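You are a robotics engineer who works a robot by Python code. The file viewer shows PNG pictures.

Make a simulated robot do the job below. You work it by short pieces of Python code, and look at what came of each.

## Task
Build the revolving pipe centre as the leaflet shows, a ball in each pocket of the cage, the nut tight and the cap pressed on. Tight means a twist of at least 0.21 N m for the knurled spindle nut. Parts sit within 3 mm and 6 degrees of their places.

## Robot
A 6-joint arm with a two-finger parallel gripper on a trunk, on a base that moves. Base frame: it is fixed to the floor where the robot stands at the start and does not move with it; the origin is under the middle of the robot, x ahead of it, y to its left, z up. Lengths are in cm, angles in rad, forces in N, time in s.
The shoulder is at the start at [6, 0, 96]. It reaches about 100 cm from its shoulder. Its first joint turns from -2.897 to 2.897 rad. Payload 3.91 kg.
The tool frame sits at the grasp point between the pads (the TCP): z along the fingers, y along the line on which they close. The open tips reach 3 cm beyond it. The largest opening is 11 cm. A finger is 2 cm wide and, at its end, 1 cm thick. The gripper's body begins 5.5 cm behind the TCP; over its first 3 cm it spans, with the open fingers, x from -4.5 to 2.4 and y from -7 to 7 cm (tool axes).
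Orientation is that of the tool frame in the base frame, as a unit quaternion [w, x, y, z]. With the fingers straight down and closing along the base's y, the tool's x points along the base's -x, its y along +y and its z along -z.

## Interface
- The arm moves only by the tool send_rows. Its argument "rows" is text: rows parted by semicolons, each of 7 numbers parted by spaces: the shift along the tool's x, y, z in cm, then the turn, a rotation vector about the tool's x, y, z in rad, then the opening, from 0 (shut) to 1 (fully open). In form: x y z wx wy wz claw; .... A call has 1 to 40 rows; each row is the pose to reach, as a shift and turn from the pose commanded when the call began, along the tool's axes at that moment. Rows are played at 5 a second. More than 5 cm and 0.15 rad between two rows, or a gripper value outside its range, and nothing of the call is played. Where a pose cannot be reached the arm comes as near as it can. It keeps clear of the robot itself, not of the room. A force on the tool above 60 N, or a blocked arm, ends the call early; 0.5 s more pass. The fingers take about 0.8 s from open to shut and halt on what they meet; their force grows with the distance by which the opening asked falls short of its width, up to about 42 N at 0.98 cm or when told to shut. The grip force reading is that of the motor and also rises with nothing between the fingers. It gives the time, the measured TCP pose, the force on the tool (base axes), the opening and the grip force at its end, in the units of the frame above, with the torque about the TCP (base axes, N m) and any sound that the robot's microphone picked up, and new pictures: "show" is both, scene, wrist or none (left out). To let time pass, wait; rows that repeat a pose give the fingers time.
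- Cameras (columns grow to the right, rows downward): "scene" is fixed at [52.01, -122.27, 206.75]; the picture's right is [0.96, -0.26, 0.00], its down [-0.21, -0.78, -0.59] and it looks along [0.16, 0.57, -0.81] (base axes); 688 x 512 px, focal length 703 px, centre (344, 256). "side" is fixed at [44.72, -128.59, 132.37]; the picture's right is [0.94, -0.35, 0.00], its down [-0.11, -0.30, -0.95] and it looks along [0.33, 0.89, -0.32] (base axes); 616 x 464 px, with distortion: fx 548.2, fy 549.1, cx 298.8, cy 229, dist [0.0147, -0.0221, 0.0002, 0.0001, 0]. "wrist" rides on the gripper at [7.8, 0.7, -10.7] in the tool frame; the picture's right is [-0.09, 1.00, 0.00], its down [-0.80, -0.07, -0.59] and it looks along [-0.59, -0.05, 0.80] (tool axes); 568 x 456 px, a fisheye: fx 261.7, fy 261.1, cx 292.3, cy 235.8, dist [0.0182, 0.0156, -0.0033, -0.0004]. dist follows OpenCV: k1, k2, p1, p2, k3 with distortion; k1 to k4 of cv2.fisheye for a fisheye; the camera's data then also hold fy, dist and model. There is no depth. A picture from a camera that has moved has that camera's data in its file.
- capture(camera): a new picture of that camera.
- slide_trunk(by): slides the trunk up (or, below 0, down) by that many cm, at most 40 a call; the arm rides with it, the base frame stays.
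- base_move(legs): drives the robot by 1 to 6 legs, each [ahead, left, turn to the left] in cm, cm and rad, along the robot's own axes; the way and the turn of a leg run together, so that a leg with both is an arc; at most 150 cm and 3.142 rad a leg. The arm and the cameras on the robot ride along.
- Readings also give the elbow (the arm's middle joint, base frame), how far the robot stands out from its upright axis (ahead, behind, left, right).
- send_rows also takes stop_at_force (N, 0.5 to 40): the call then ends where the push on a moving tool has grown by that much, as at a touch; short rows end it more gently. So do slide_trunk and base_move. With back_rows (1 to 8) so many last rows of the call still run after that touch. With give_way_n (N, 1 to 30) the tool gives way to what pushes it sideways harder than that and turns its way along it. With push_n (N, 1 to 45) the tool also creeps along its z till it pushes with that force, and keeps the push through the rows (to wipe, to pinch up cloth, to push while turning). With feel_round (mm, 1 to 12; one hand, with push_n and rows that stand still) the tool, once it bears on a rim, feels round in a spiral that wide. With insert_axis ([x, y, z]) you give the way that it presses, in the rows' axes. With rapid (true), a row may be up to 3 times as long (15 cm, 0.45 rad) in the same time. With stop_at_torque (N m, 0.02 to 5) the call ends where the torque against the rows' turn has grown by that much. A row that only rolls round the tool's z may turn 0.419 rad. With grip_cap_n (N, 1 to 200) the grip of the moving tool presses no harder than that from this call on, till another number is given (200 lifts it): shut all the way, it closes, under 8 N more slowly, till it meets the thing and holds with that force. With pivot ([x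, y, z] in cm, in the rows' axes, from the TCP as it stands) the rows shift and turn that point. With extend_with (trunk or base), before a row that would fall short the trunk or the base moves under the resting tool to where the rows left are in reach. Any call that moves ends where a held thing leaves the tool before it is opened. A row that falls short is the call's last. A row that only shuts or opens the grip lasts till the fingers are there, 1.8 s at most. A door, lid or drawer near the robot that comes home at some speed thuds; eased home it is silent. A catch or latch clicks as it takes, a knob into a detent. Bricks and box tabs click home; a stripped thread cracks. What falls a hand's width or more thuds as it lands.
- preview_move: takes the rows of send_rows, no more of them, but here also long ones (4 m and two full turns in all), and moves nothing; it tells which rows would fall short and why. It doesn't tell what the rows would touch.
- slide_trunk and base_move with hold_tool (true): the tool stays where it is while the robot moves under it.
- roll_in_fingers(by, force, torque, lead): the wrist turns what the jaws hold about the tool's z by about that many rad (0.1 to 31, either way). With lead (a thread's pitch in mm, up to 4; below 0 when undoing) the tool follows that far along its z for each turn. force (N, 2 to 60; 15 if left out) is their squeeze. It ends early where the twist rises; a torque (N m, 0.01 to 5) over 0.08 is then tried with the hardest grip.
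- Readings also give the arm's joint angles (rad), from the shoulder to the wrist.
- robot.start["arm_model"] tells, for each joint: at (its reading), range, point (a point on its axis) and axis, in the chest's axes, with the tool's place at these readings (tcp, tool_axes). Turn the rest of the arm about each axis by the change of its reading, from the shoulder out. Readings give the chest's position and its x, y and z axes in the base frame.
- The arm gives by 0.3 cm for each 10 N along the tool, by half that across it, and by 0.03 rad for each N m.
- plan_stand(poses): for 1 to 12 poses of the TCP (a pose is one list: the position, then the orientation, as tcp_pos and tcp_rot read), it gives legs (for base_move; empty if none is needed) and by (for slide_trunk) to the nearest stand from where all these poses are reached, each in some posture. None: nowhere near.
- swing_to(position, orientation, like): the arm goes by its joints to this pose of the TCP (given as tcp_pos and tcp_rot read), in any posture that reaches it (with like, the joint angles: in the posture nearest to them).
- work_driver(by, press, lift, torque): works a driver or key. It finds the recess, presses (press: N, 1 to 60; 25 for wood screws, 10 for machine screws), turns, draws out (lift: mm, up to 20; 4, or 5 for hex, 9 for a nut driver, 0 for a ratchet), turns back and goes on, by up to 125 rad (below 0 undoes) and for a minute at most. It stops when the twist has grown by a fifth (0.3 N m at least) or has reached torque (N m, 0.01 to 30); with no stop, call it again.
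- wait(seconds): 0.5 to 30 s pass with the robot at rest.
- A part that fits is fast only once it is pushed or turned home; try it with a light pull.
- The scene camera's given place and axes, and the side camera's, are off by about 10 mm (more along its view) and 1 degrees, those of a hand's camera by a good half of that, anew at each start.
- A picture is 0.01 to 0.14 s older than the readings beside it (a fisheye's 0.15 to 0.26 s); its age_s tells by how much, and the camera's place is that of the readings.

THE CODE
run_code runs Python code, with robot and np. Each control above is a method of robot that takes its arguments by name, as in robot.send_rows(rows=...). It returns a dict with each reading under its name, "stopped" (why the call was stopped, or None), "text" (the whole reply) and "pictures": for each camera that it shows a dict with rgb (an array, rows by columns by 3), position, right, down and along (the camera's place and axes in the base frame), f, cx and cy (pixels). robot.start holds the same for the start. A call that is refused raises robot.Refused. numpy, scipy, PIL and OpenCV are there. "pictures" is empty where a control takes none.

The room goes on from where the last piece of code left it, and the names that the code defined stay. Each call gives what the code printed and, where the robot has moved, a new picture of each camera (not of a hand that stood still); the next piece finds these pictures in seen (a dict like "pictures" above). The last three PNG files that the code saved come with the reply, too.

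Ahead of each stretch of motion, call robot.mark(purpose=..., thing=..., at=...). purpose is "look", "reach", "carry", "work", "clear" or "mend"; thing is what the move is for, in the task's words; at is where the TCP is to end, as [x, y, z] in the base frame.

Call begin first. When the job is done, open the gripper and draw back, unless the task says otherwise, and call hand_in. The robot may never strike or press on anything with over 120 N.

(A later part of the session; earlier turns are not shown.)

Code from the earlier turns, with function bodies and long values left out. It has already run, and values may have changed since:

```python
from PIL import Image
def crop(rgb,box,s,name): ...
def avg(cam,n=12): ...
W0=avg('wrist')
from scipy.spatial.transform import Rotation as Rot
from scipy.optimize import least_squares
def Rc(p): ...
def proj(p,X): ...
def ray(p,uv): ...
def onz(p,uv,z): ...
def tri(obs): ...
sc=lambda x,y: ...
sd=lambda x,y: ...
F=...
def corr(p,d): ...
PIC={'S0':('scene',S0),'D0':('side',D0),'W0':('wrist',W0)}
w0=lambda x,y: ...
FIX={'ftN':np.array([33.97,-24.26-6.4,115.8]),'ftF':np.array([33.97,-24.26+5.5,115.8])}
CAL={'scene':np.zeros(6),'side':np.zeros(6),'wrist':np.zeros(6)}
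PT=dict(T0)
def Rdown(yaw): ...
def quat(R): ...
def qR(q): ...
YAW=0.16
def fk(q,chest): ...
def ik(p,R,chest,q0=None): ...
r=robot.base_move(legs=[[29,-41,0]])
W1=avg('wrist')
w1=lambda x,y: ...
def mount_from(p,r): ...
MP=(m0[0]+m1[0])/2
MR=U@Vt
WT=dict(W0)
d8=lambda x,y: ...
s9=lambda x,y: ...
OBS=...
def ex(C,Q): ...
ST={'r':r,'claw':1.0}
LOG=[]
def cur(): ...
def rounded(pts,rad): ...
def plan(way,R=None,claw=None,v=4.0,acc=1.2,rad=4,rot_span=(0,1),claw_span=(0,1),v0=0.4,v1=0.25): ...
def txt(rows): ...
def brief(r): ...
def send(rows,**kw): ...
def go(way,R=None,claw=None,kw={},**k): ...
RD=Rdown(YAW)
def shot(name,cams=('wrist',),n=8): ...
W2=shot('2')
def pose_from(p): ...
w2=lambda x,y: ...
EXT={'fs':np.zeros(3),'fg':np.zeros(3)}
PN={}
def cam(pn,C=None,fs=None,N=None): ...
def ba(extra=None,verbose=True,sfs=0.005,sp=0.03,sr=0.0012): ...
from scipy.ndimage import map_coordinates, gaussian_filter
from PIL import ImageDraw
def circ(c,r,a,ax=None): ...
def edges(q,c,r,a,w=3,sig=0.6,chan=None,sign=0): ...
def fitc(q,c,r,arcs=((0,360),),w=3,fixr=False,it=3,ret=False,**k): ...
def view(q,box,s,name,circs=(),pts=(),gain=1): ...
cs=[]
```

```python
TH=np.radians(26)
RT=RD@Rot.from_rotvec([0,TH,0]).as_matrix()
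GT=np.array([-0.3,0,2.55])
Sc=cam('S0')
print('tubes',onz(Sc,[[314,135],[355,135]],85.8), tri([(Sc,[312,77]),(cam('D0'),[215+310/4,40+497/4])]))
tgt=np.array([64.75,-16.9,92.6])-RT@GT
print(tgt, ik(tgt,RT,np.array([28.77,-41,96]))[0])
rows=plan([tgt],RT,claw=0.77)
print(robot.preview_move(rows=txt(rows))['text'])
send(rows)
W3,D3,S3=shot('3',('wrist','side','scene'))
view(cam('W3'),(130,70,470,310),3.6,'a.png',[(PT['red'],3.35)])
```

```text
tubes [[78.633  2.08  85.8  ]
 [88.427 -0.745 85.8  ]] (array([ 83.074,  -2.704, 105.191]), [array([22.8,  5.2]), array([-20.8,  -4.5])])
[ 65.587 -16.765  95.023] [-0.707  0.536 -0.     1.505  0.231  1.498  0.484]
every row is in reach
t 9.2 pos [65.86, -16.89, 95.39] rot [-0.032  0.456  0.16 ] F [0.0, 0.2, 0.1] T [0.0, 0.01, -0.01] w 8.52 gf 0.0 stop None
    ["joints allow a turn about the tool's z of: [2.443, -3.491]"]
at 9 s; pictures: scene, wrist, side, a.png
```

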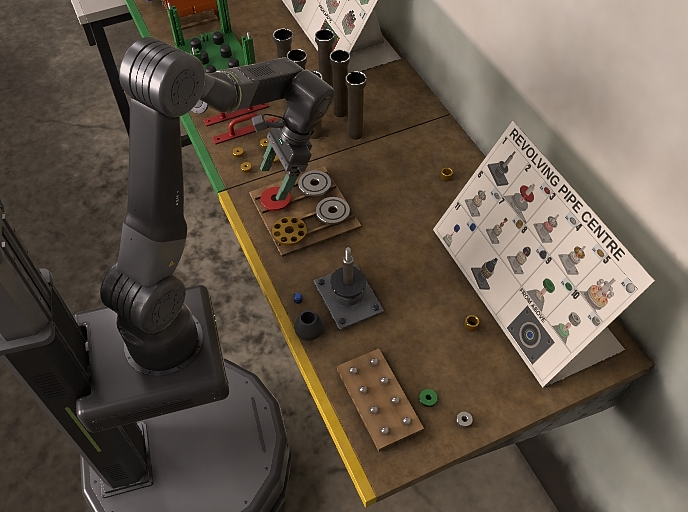

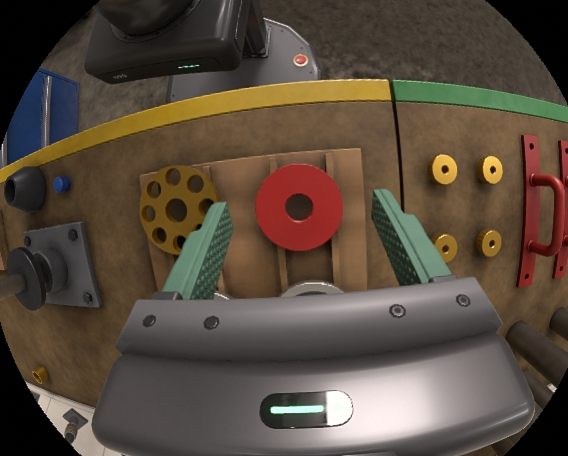

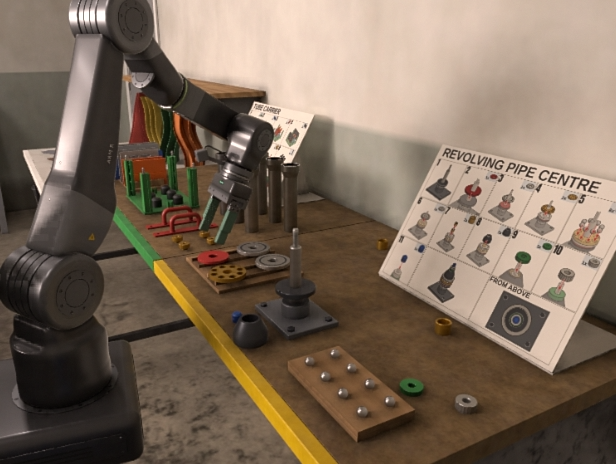

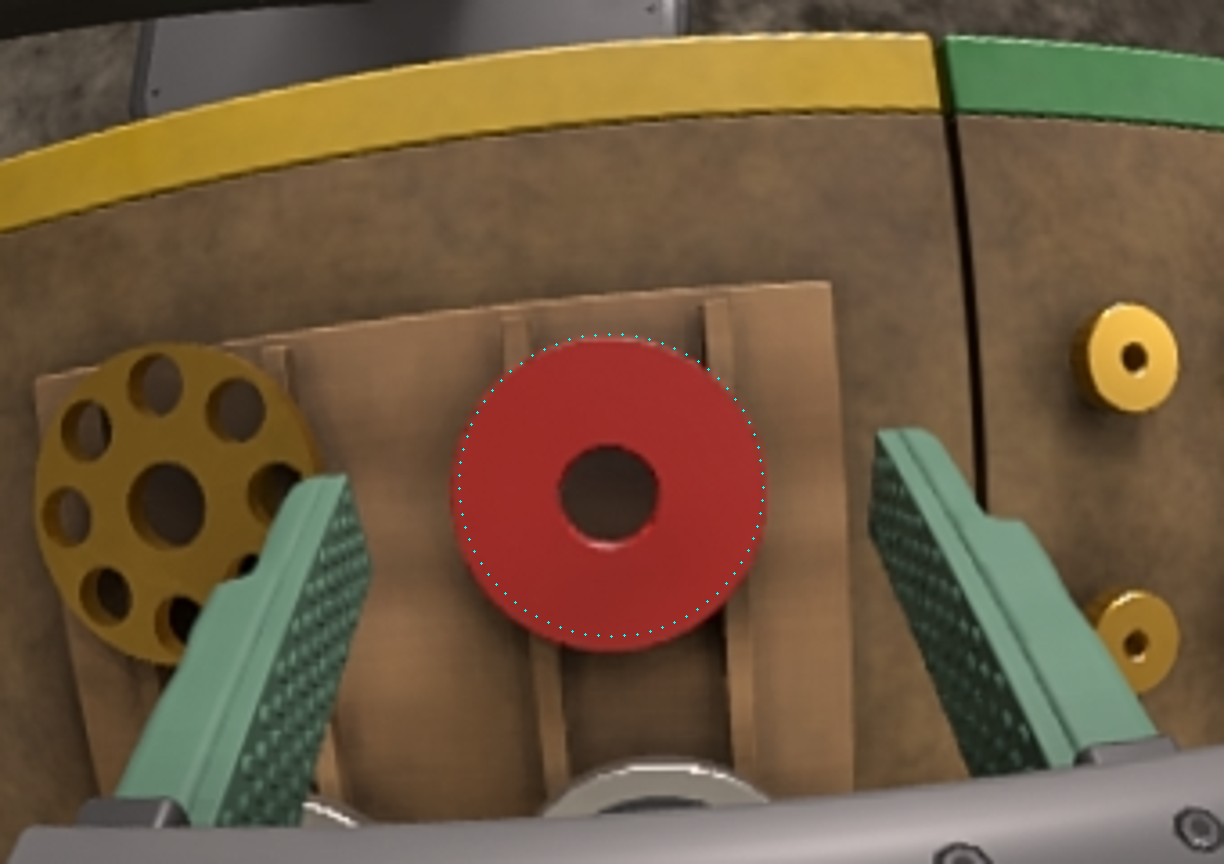

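```python
w3=lambda x,y:np.array([130+x/3.6-.5,70+y/3.6-.5])
q=cam('W3')
o=fitc(q,PT['red']+[.2,0,0],3.45,w=4); print(o); oh=fitc(q,o[0],1.1,w=3); print(oh)
OBS.append(('W3','red',proj(q,[o[0]])[0],.3))
OBS+=[('W3','cage',w3(166,505),.5),('W3','trayA',w3(830,282),.5),('W3','trayB',w3(35,378),.6),('W2','trayA',w2(1164,285),.5),('W2','trayB',w2(792,292),.5),('W1','trayA',w1(1205,189),.5),('W1','trayB',w1(953,209),.5),
 ('S0','trayA',sc(67,149),.6),('S0','trayB',sc(183,366),.6),('D0','trayA',sd(64,172),.6),('D0','trayB',sd(197,303),.6)]
view(q,(0,150,130,400),5,'a.png',pts=[PT[k] for k in('cap','cone','bolt0','bolt1','bushA','flange')])
view(cam('D3'),(175,205,305,300),9,'b.png',[(PT['red'],3.45)],pts=[cur()[0]+cur()[1]@np.array([x,y,3]) for x in(-1,1) for y in(-4.26,4.26)])
view(cam('S3'),(240,150,370,260),8,'c.png',[(PT['red'],3.45)],pts=[cur()[0]+cur()[1]@np.array([x,y,3]) for x in(-1,1) for y in(-4.26,4.26)])
```

```text
(array([ 64.907, -17.051,  87.982]), 3.484, 0.016)
(array([ 64.851, -17.048,  87.982]), 1.08, 0.014)
at 9 s; pictures: a.png, b.png, c.png
```

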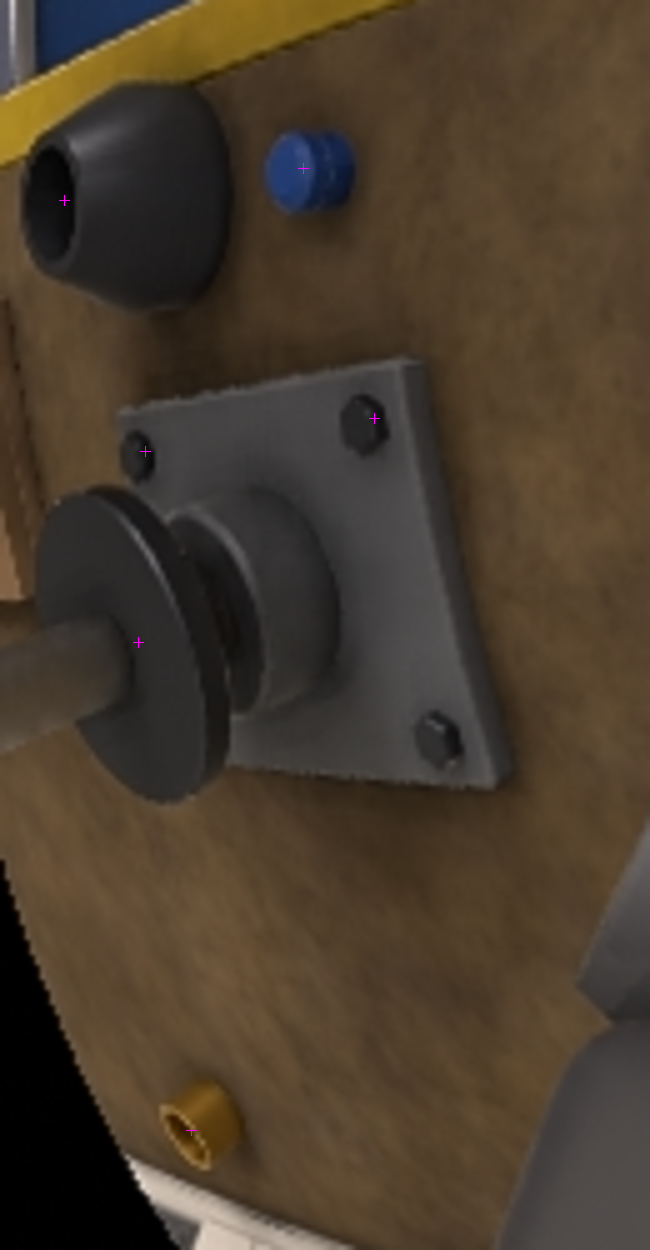

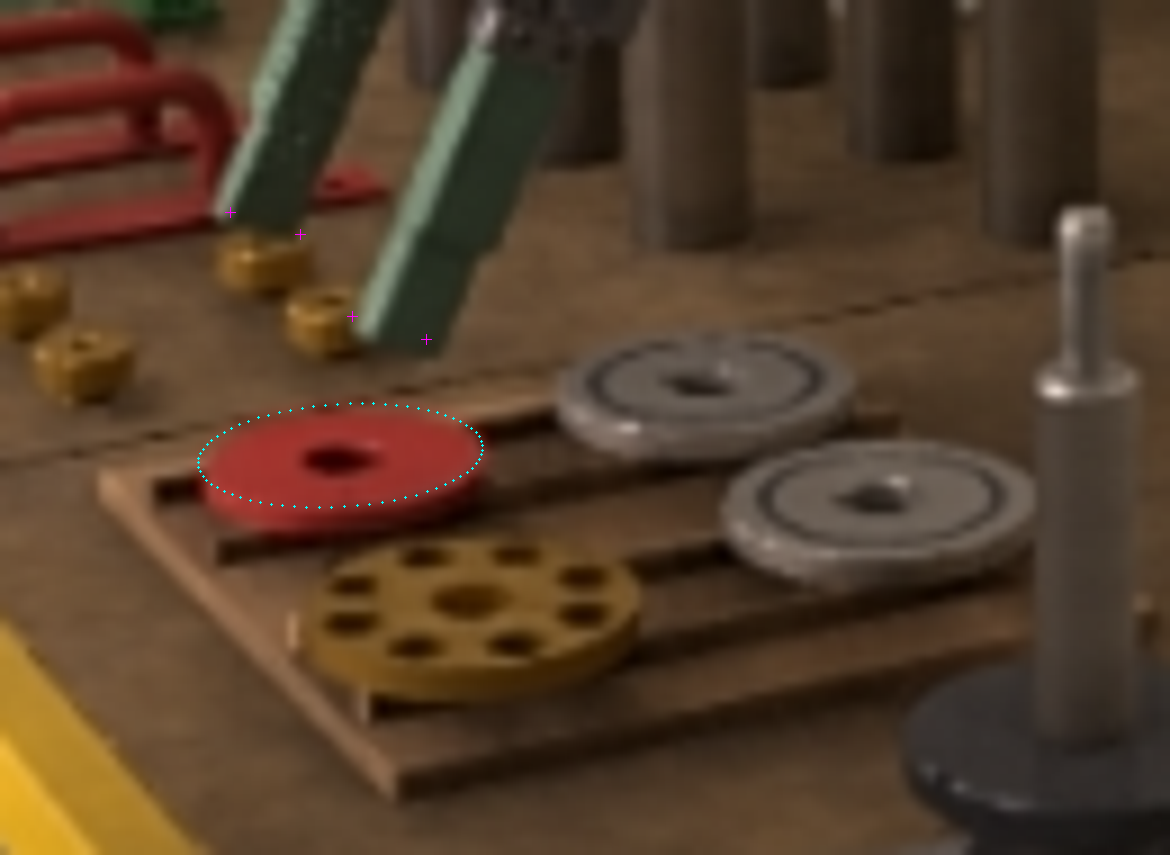

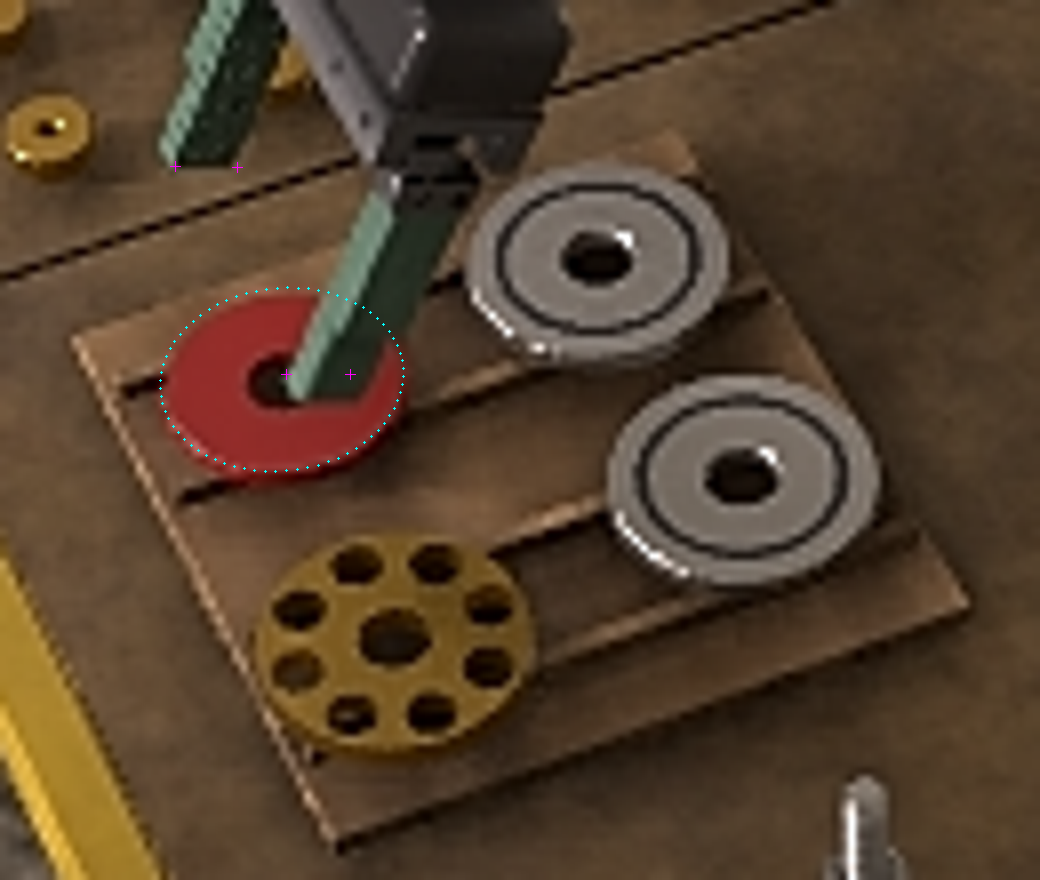

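```python
w3b=lambda x,y:np.array([x/5-.5,150+y/5-.5])
OBS+=[('W3','cap',w3b(290,171),.5),('W3','cone',w3b(51,205),.5),('W3','bolt0',w3b(360,424),.5),('W3','bolt1',w3b(135,455),.6),('W3','bushA',w3b(186,1137),.6),('W3','bolt3',w3b(434,740),.5),('W2','bolt3',w2(574,584),.5)]
p_,R_=cur()
FIX.update(f3a=p_+R_@[1,4.3,3],f3b=p_+R_@[-1,4.3,3])
OBS+=[('S3','f3a',np.array([240+172/8-.5,150+166/8-.5]),.7),('S3','f3b',np.array([240+235/8-.5,150+166/8-.5]),.7),('D3','f3a',np.array([175+228/9-.5,205+219/9-.5]),.7),('D3','f3b',np.array([175+298/9-.5,205+238/9-.5]),.7)]
OBS+=[('WT','tL3',w3(345,475),.5),('WT','tL4',w3(372,575),.5),('WT','tR3',w3(877,432),.5),('WT','tR4',w3(868,528),.5)]
FIX.update(tL3=np.array([1,-4.26,3.]),tL4=np.array([-1,-4.26,3.]),tR3=np.array([1,4.26,3.]),tR4=np.array([-1,4.26,3.]))
OBS[:]=[o for o in OBS if o[1] not in('ftN','f1N')]
# the first hand-picked cap points were not all on its top face
OBS[:]=[(o if o[1]!='cap' else (o[0],o[1],o[2],1.0)) for o in OBS]
def ex(C,Q):
    zb=np.array([Q['b%d'%i][2] for i in range(8)]); zo=np.array([Q['bolt%d'%i][2] for i in range(4)])
    return list((zb-zb.mean())/.03)+list((zo-zo.mean())/.03)+[(Q['race1'][2]-Q['race2'][2])/.03,(Q['bushA'][2]-Q['bushB'][2])/.05,(Q['trayA'][2]-Q['trayB'][2])/.03]+list((Q['tip']-Q['flange'])[:2]/.02)+list((Q['shoulder']-Q['flange'])[:2]/.02)
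ba(ex,sr=0.002,sfs=0.01)
for k in list(F)+['shoulder','flange','trayA','trayB']: print(k,PT[k])
```

```text
cost 57.834795462571456 n 311 fs [-0.006 -0.002 -0.002] fg [-0.024  0.091 -0.108]
scene [ 0.665  0.04  -1.113] [ 0.512 -0.185  0.386]
side [ 0.194  0.472 -0.82 ] [-0.069 -0.564 -0.237]
wrist [-0.455 -0.229  0.071] [-0.237 -0.011  0.335]
S0 rms 0.2  []
D0 rms 0.22  []
W0 rms 0.38 [-0.08 -0.19  0.02 -1.07 -0.51  0.25] []
W1 rms 0.38 [-0.04  0.06 -0.01  5.18  5.95  1.2 ] []
WT rms 0.42  [('tL4', array([-0.1, -1.1])), ('tR4', array([0.2, 1. ]))]
D1 rms 1.2  []
W2 rms 0.26 [ 0.04 -0.06  0.03 -4.88 -6.96 -2.56] []
W3 rms 0.19 [-0.    0.01 -0.02  1.65  0.21  2.14] []
S3 rms 0.18  []
D3 rms 0.2  []
red [ 64.87  -17.016  87.99 ]
race1 [ 74.56  -14.86   87.999]
race2 [ 76.431 -23.977  87.999]
cage [ 65.734 -27.188  88.236]
tip [ 73.833 -46.173 102.338]
cap [ 63.654 -43.951  87.121]
cone [ 64.229 -51.049  89.701]
bushA [ 95.808 -59.515  87.606]
bushB [105.285 -19.836  87.607]
green [ 82.133 -72.202  86.418]
nut [ 86.959 -78.206  86.801]
b0 [ 69.927 -63.716  87.817]
b1 [ 74.262 -63.038  87.826]
b2 [ 70.638 -68.099  87.825]
b3 [ 75.015 -67.383  87.826]
b4 [ 71.358 -72.511  87.824]
b5 [ 75.737 -71.748  87.828]
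b6 [ 72.066 -76.905  87.825]
b7 [ 76.452 -76.145  87.819]
bolt0 [ 69.259 -41.721  87.055]
bolt1 [ 70.965 -52.058  87.041]
bolt2 [ 78.338 -50.871  87.048]
shoulder [ 73.84  -46.175  99.164]
flange [ 73.835 -46.173  91.651]
trayA [ 59.508 -12.295  86.481]
trayB [ 62.838 -32.264  86.483]
at 9 s; pictures: none, as the robot has not moved
```

```python
RS=[r]+LOG
for x in RS:
    print(x['tcp_pos'],x['robot x, y, heading'],x['chest position'],x['chest axes'],x['joint angles'],x['elbow'])
    a,b,_=fk(np.array(x['joint angles']),np.array(RS[0]['chest position'])); print('   fk',a,'fk-read',a-x['tcp_pos'],Rot.from_matrix(b@qR(x['tcp_rot']).T).as_rotvec().round(4))
print(pose_from(W3)[0]-LOG[-1]['tcp_pos'],Rot.from_matrix(pose_from(W3)[1]@cur()[1].T).as_rotvec().round(4))
print(robot.preview_move(rows='0 0 0 0 0 0 0.77'))
ba(ex,sr=0.002,sfs=0.01,sp=0.15)
for k in ['red','cage','tip','flange','trayA','trayB']: print(k,PT[k])
```

```text
[62.83, -65.14, 118.69] [28.7, -40.99, 0.003] [28.77, -40.99, 95.99] [[1.0, 0.0, -0.0009], [0.0, 1.0, 0.0016], [0.0009, -0.0016, 1.0]] [0.536, 0.117, 0.0, 1.318, 0.0, 1.709, -0.536] [34.8, -40.86, 139.28]
   fk [ 62.682 -65.091 118.733] fk-read [-0.148  0.049  0.043] [ 0.001 -0.     0.   ]
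[63.68, -47.82, 111.81] [28.81, -40.7, 0.0] [28.6, -40.88, 95.86] [[1.0, 0.0, 0.0], [0.0, 1.0, 0.0001], [0.0, -0.0001, 1.0]] [0.016, -0.035, 0.0, 1.644, -0.002, 1.532, -0.096] [28.05, -40.74, 138.76]
   fk [ 63.941 -47.952 111.955] fk-read [ 0.261 -0.132  0.145] [-0.001 -0.001  0.   ]
[65.86, -16.89, 95.39] [28.81, -40.69, 0.0] [28.7, -40.63, 96.07] [[1.0, 0.0, -0.0007], [0.0, 1.0, -0.0009], [0.0007, 0.0009, 1.0]] [-0.696, 0.532, 0.0, 1.497, 0.229, 1.511, 0.473] [48.08, -29.62, 135.76]
   fk [ 65.934 -17.102  95.442] fk-read [ 0.074 -0.212  0.052] [-0.001 -0.003  0.001]
[0.016 0.189 0.024] [-0.004  0.001  0.001]
{'stopped': None, 'text': 'every row is in reach', 'every row is in reach': '', 'pictures': {}}
cost 34.13783382913036 n 311 fs [-0.005 -0.002 -0.001] fg [-0.024  0.09  -0.076]
scene [ 0.522 -0.106 -0.743] [ 0.462 -0.164  0.499]
side [-0.075  0.258 -0.508] [-0.162 -0.462 -0.192]
wrist [-0.4   -0.245  0.097] [-0.219 -0.202  0.374]
S0 rms 0.19  []
D0 rms 0.21  []
W0 rms 0.34 [-0.12 -0.19  0.19 -0.54 -0.25  2.34] []
W1 rms 0.27 [-0.31  0.37  0.05  1.99  0.94 -0.51] []
WT rms 0.4  [('tR4', array([0.2, 1. ]))]
D1 rms 0.67  []
W2 rms 0.23 [ 0.15 -0.15  0.12 -1.3  -1.53 -0.52] []
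W3 rms 0.17 [-0.   -0.06 -0.07  0.09  0.34  1.64] []
S3 rms 0.1  []
D3 rms 0.16  []
red [ 64.848 -17.104  88.067]
cage [ 65.699 -27.23   88.306]
tip [ 73.719 -46.235 102.488]
flange [ 73.718 -46.232  91.814]
trayA [ 59.532 -12.418  86.576]
trayB [ 62.804 -32.295  86.577]
at 9 s; pictures: scene, wrist, side
```

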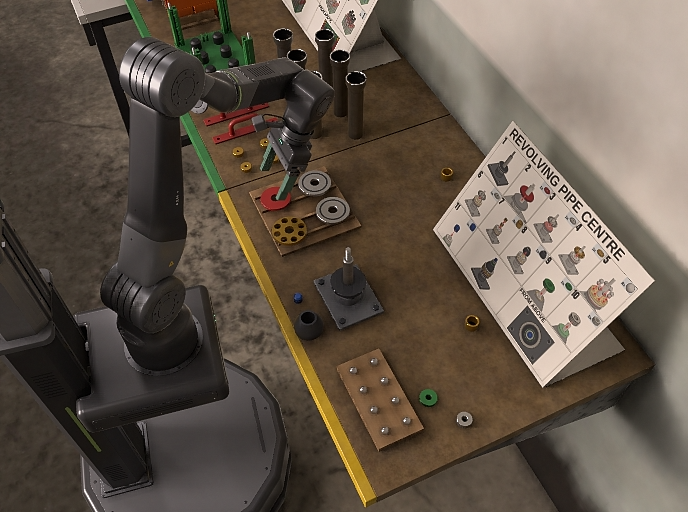

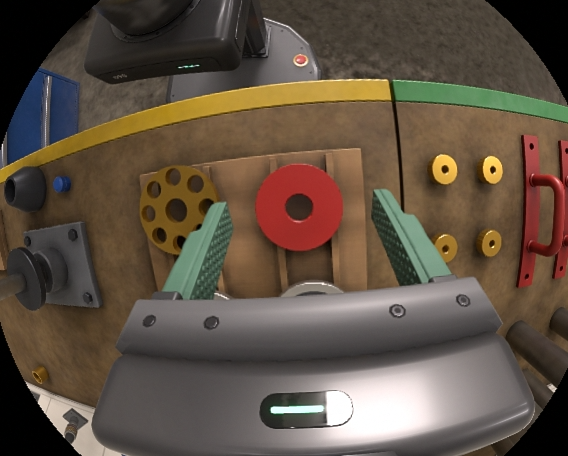

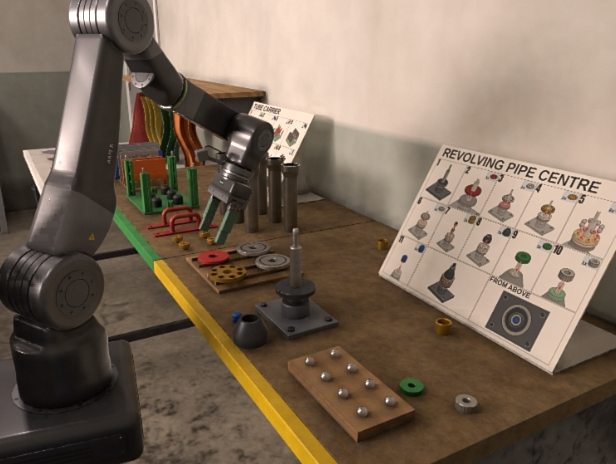

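```python
CH=np.array(RS[0]['chest position']); OFF=np.array([-0.06,0.12,-0.07])
def fused(x):
    a,b,_=fk(np.array(x['joint angles']),CH); U,_,Vt=np.linalg.svd(b); b=U@Vt
    return (np.array(x['tcp_pos'])+2*(a+OFF))/3, Rot.from_matrix([b,qR(x['tcp_rot'])]).mean().as_matrix()
def cur(): return fused(ST['r'])
MP=np.array([7.79,0.68,-10.68]); WT['position']=MP
def repose(p,x):
    a,b=pose_from(p); c,d=fused(x); t=(a+3*c)/4; R=Rot.from_matrix([b,d]).mean(weights=[1,2]).as_matrix()
    p['position']=t+R@MP; p['right'],p['down'],p['along']=MR@R.T; p['tcp']=(t,R)
for p,x in zip((W1,W2,W3),RS): repose(p,x)
def shot(name,cams=('wrist',),n=8):
    out=[]
    for c in cams:
        p=avg(c,n if c=='wrist' else 2); p['tcp']=cur(); p['w']=ST['r']['grip_width']
        if c=='wrist': repose(p,ST['r'])
        PIC[{'wrist':'W','side':'D','scene':'S'}[c]+name]=(c,p); out.append(p)
    return out[0] if len(out)==1 else out
p_,R_=W3['tcp']; FIX.update(f3a=p_+R_@[1,4.35,2.95],f3b=p_+R_@[-1,4.35,2.95])
FIX.update(f1F=W1['tcp'][0]+[0,5.55,-2.95])
BAK=dict(sr=0.0015,sfs=0.01,sp=0.07)
ba(ex,**BAK)
for k in ['red','cage','race1','race2','tip','shoulder','flange','trayA']: print(k,PT[k])
def camL(pn):
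    "camera placed in the frame of the current pose estimate (no per-picture correction)"
    c,p=PIC[pn]; p=dict(p); t,R=cur(); p['position']=t+R@MP; p['right'],p['down'],p['along']=MR@R.T
    PIC['_']=(c,p); q=cam('_'); del PIC['_']; return q
q=camL('W3'); o=fitc(q,[64.85,-17.05,PT['red'][2]],3.47); print(o,cur()[0],W3['tcp'][0],PN['W3'])
```

```text
cost 40.56384056717543 n 311 fs [-0.005 -0.001 -0.003] fg [-0.02   0.114 -0.095]
scene [ 0.472 -0.022 -0.733] [ 0.496 -0.144  0.481]
side [-0.134  0.252 -0.59 ] [-0.127 -0.435 -0.271]
wrist [-0.441 -0.237  0.051] [-0.203 -0.238  0.349]
S0 rms 0.19  []
D0 rms 0.21  []
W0 rms 0.34 [ 0.08 -0.19  0.07 -0.38 -0.29  1.12] []
W1 rms 0.29 [-0.15  0.19  0.    2.42  1.31 -0.53] []
WT rms 0.41  [('tL4', array([-0.1, -1. ])), ('tR4', array([0.2, 1. ]))]
D1 rms 0.95  []
W2 rms 0.23 [ 0.1  -0.14  0.05 -1.94 -1.59 -0.34] []
W3 rms 0.18 [-0.01  0.01 -0.03  0.33  0.24  1.24] []
S3 rms 0.12  []
D3 rms 0.14  []
red [ 64.842 -17.215  88.183]
cage [ 65.687 -27.327  88.418]
race1 [ 74.495 -15.087  88.191]
race2 [ 76.341 -24.166  88.193]
tip [ 73.69  -46.302 102.567]
shoulder [ 73.694 -46.299  99.403]
flange [ 73.69  -46.299  91.916]
trayA [ 59.529 -12.524  86.683]
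(array([ 64.873, -17.269,  88.183]), 3.412, 0.014) [ 65.869 -16.952  95.378] [ 65.869 -16.902  95.38 ] [-0.008  0.013 -0.032  0.     0.     0.001]
at 9 s; pictures: none, as the robot has not moved
```

```python
tgt=np.array([64.87,-17.27,87.88])-RT@GT
go([tgt+[0,0,2],tgt],RT,claw=0.72,v=1.2,acc=0.4,rad=1.5,rot_span=(0,.6),kw=dict(stop_at_force=5))
W4,D4,S4=shot('4',('wrist','side','scene'))
print(cur()[0]-tgt)
q=camL('W4'); o=fitc(q,[64.87,-17.27,PT['red'][2]],3.41,arcs=((-50,65),(125,250))); print(o, fitc(q,o[0],1.06))
view(q,(190,120,410,300),5,'a.png',[o[:2]])
w=ST['r']['grip_width']/2
view(cam('D4'),(175,215,285,295),10,'b.png',[(o[0],o[1])],pts=[cur()[0]+cur()[1]@np.array([x,y,2.95]) for x in(-1,1) for y in(-w-1,w)])
```

```text
t 11.8 pos [65.57, -17.04, 90.21] rot [-0.04   0.456  0.151] F [0.6, -0.5, 0.3] T [-0.01, 0.01, -0.03] w 7.93 gf 0.0 stop None
    ["joints allow a turn about the tool's z of: [2.443, -3.316]"]
[-0.094  0.    -0.028]
(array([ 64.848, -17.22 ,  88.183]), 3.389, 0.013) (array([ 64.791, -17.21 ,  88.183]), 1.055, 0.017)
at 12 s; pictures: scene, wrist, side, a.png, b.png
```

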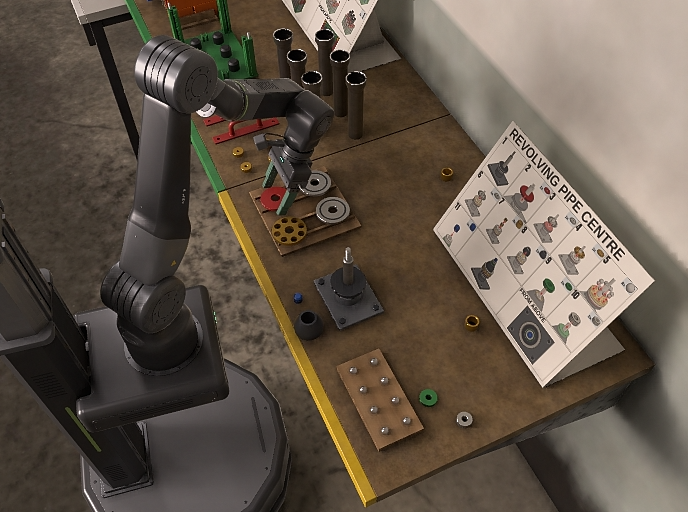

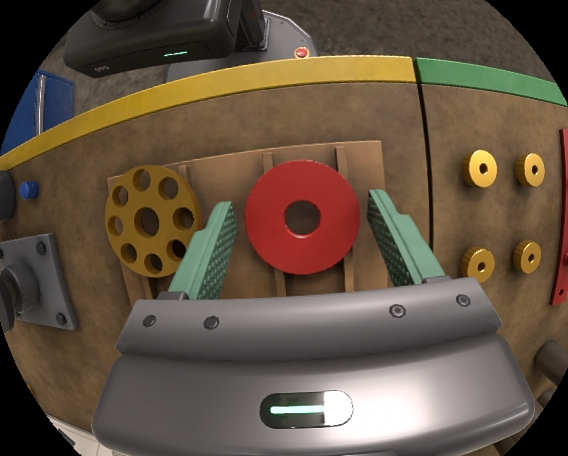

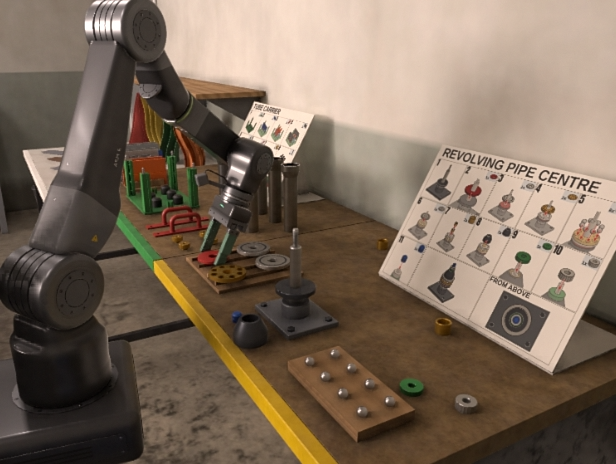

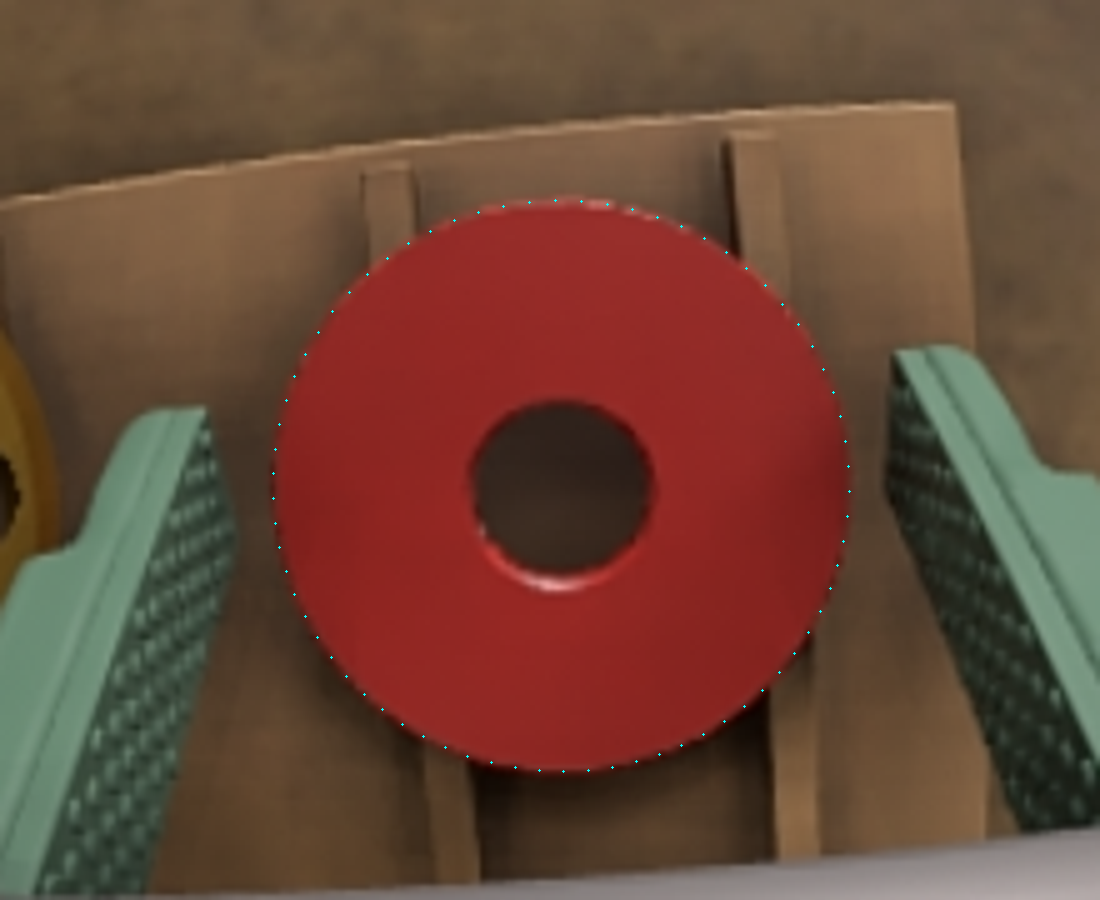

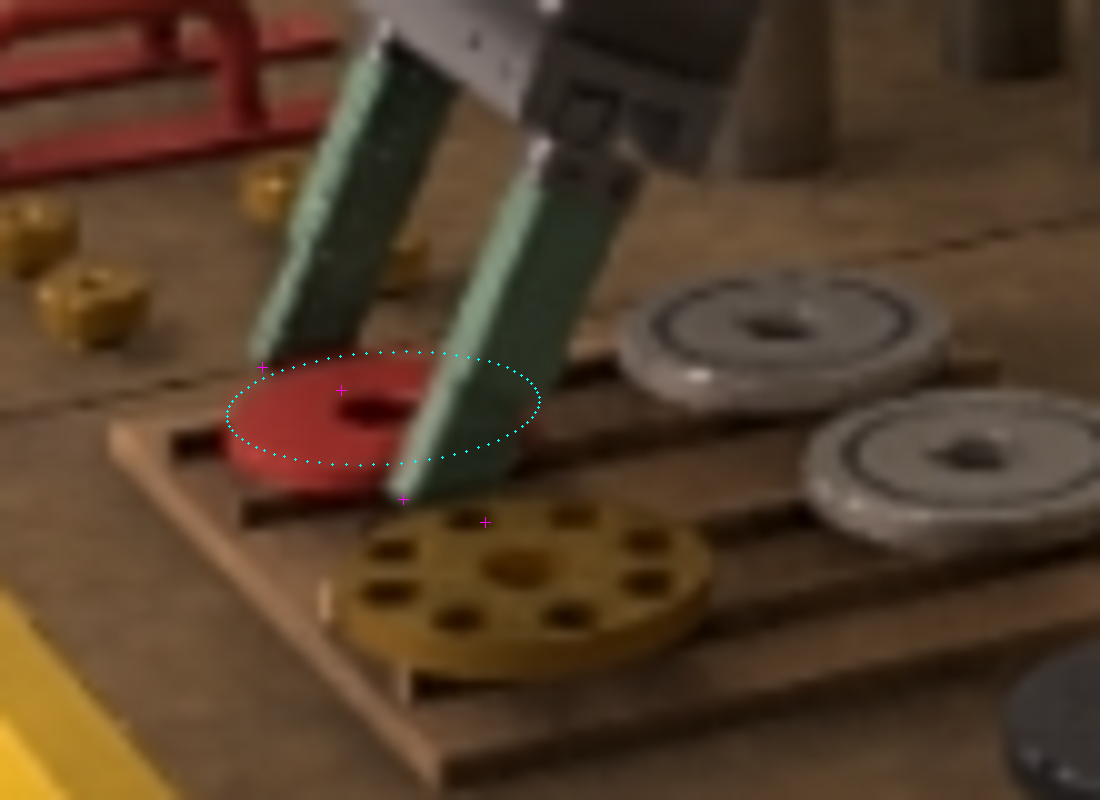

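```python
def rel(dw,claw):
    return [*(cur()[1].T@np.array(dw,float)),0,0,0,claw]
send([rel([0.05,0,-0.15],0.68),rel([0.05,0,-0.15],0.5),rel([0.05,0,-0.15],0),rel([0.05,0,-0.15],0)],grip_cap_n=25)
W5,D5=shot('5',('wrist','side'))
q=camL('W5'); o=fitc(q,[64.87,-17.27,PT['red'][2]],3.41,arcs=((-50,50),(140,240)),w=4); print(o, fitc(q,o[0],1.06), cur()[0])
view(q,(190,120,410,300),5,'a.png',[o[:2]])
w=ST['r']['grip_width']/2
view(cam('D5'),(175,215,285,295),10,'b.png',[(o[0],o[1])],pts=[cur()[0]+cur()[1]@np.array([x,y,2.95]) for x in(-1,1) for y in(-w-1,w)])
```

```text
t 13.3 pos [65.62, -17.07, 90.13] rot [-0.034  0.455  0.149] F [-0.2, 1.1, 1.5] T [0.01, -0.02, 0.0] w 6.71 gf 22.4 stop None
    ['mean force: [0.15, 0.0, 1.63]', "joints allow a turn about the tool's z of: [2.443, -3.316]"]
(array([ 64.842, -17.263,  88.183]), 3.392, 0.014) (array([ 64.774, -17.262,  88.183]), 1.063, 0.012) [ 65.655 -17.139  90.151]
at 13 s; pictures: scene, wrist, side, a.png, b.png
```

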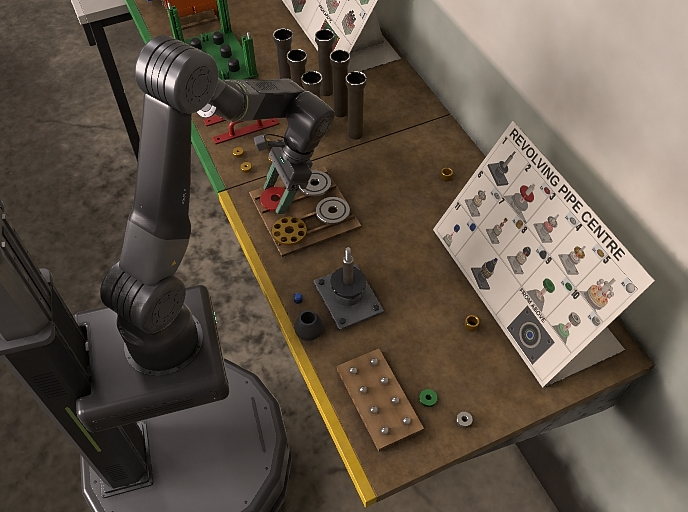

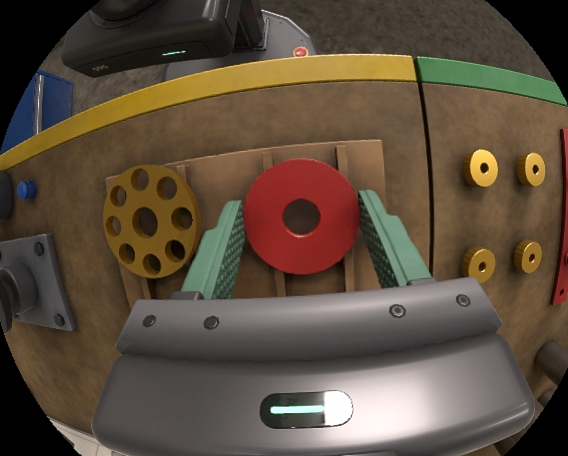

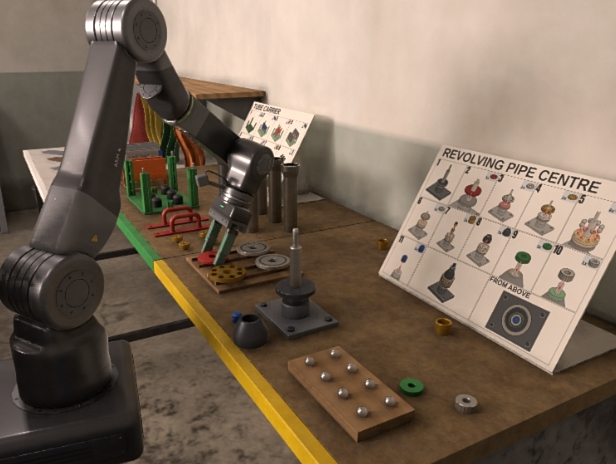

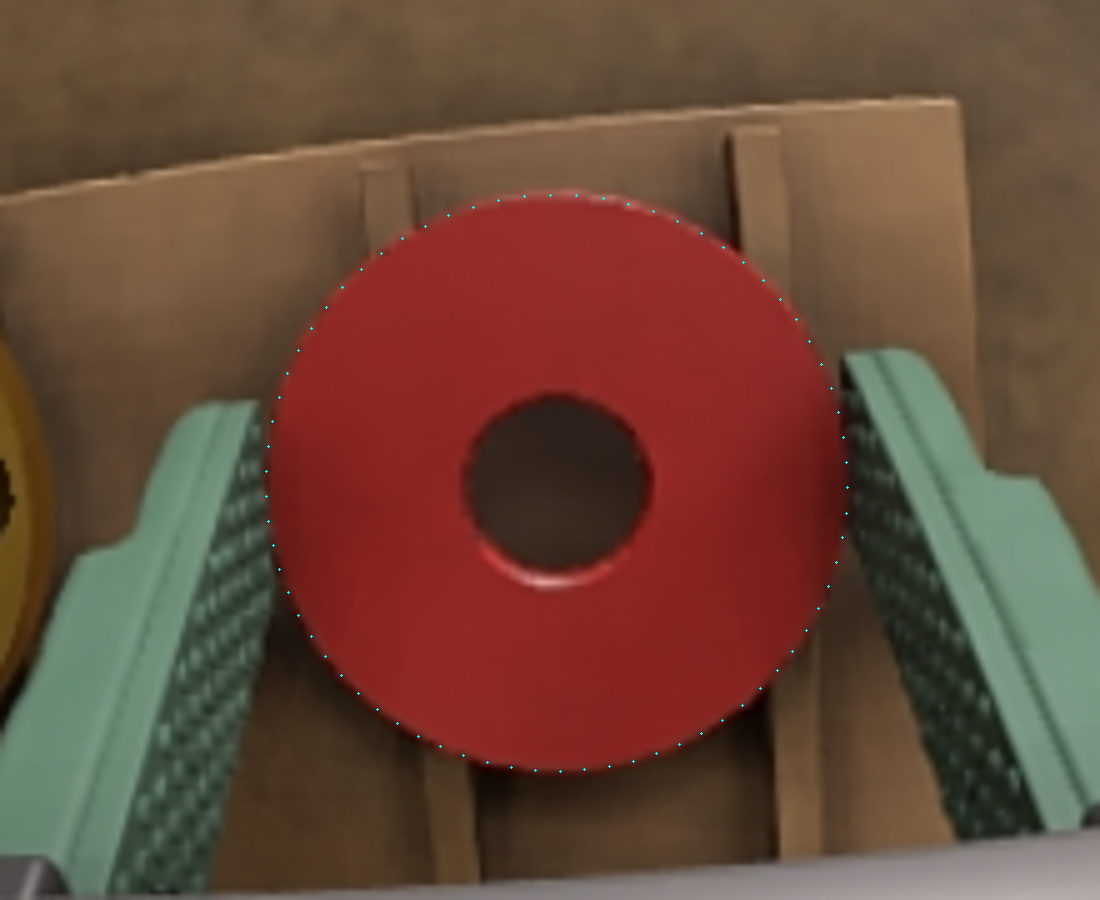

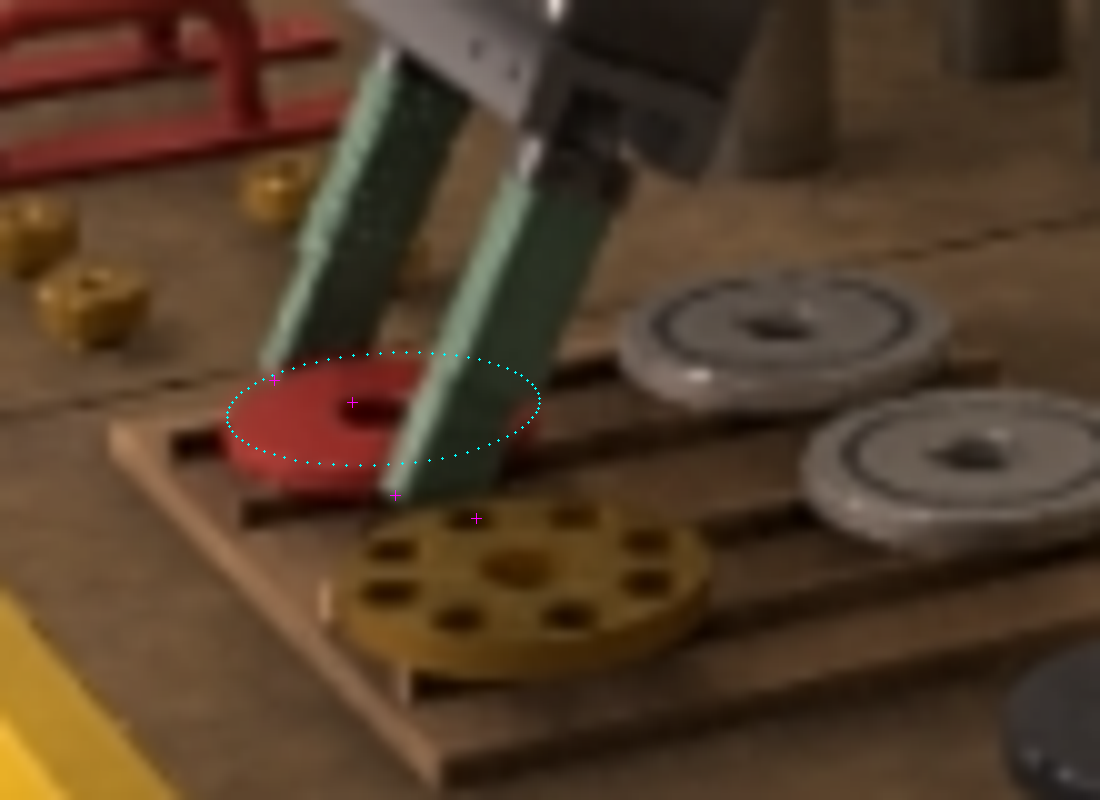

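```python
p_,R_=cur(); HC=R_.T@(o[0]-p_); print('top centre in tool',HC, 'up in tool',R_.T@[0,0,1])
SP=PT['tip'][:2].copy()
robot.mark(purpose='carry',thing='red disc',at=list(np.r_[SP,93.0]-RT@HC))
off=-RT@HC
go([p_+[0,0,7],np.r_[SP+[-3,11],106.5]+off,np.r_[SP+[-.3,1.5],105.6]+off,np.r_[SP,104.6]+off],RT,rad=[6,7,2])
W6,D6,S6=shot('6',('wrist','side','scene'))
q=camL('W6'); p_,R_=cur()
view(q,(200,120,400,300),5.5,'a.png',[(p_+R_@HC,3.39),(PT['shoulder'],.9),(PT['tip'],.45)],pts=[PT['tip']])
view(cam('D6'),(245,185,345,285),10,'b.png',[(p_+R_@HC,3.39)],pts=[PT['tip']])
```

```text
top centre in tool [-0.126  0.002  2.129] up in tool [ 0.439 -0.    -0.898]
t 17.0 pos [74.61, -45.94, 106.72] rot [-0.032  0.452  0.158] F [-1.1, 0.0, 0.2] T [0.04, 0.0, -0.01] w 6.71 gf 22.0 stop None
    ["joints allow a turn about the tool's z of: [2.967, -2.793]"]
at 17 s; pictures: scene, wrist, side, a.png, b.png
```

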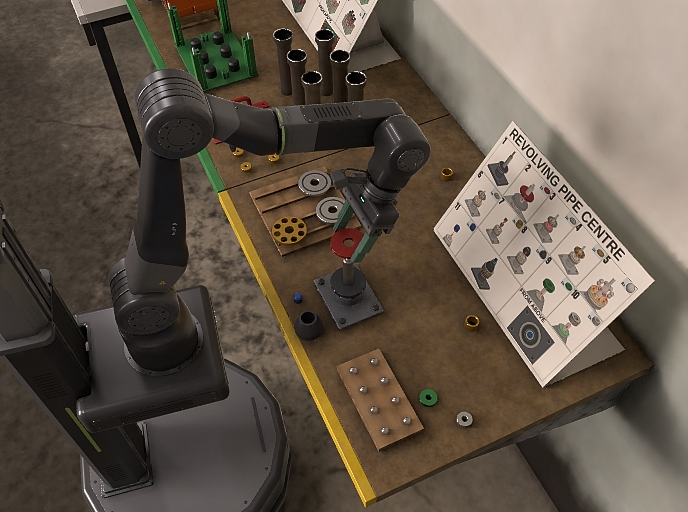

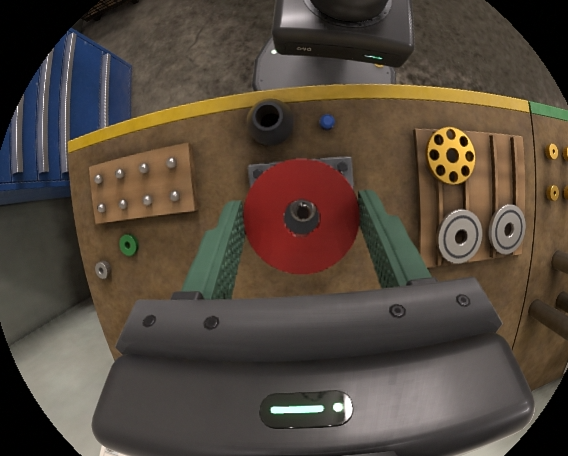

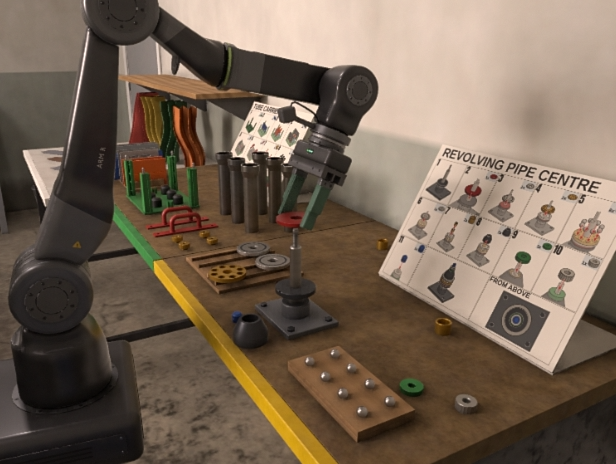

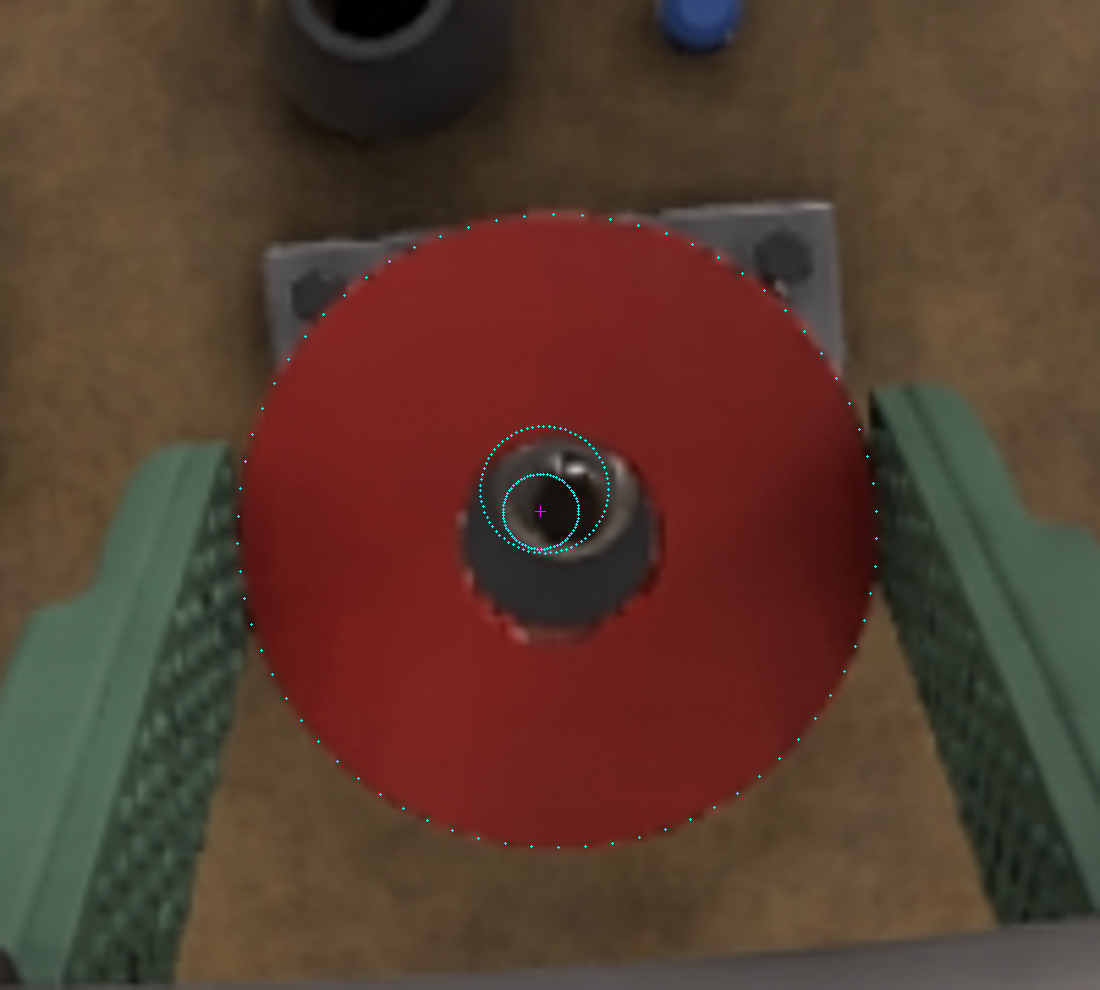

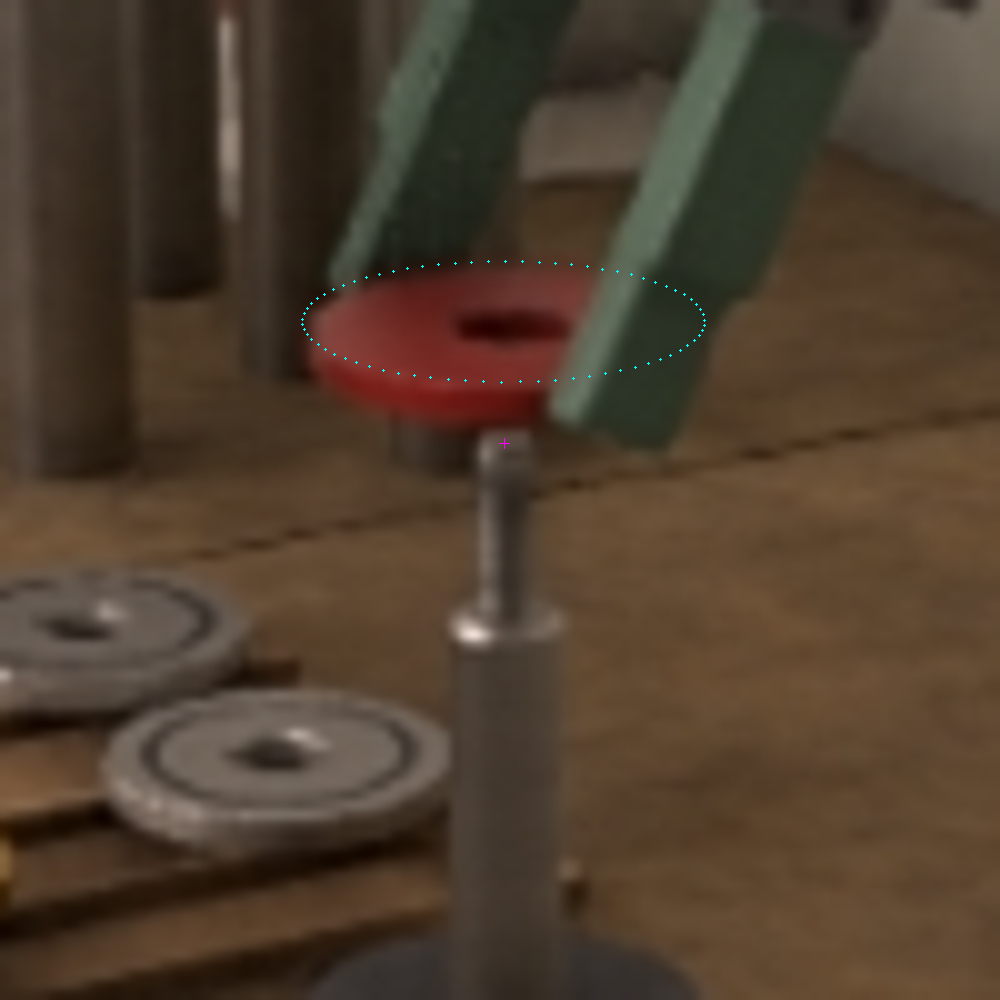

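```python
q=camL('W6')
view(q,(280,192,325,240),22,'a.png',gain=2.2)
view(q,(80,90,350,290),4.6,'b.png',pts=[PT[k] for k in PT if k[0]=='b' or k in('cap','cone','green','nut')],gain=1.2)
view(q,(400,110,540,280),6,'c.png',pts=[PT[k] for k in ('cage','race1','race2','trayA','trayB')])
```

```text
at 17 s; pictures: a.png, b.png, c.png
```

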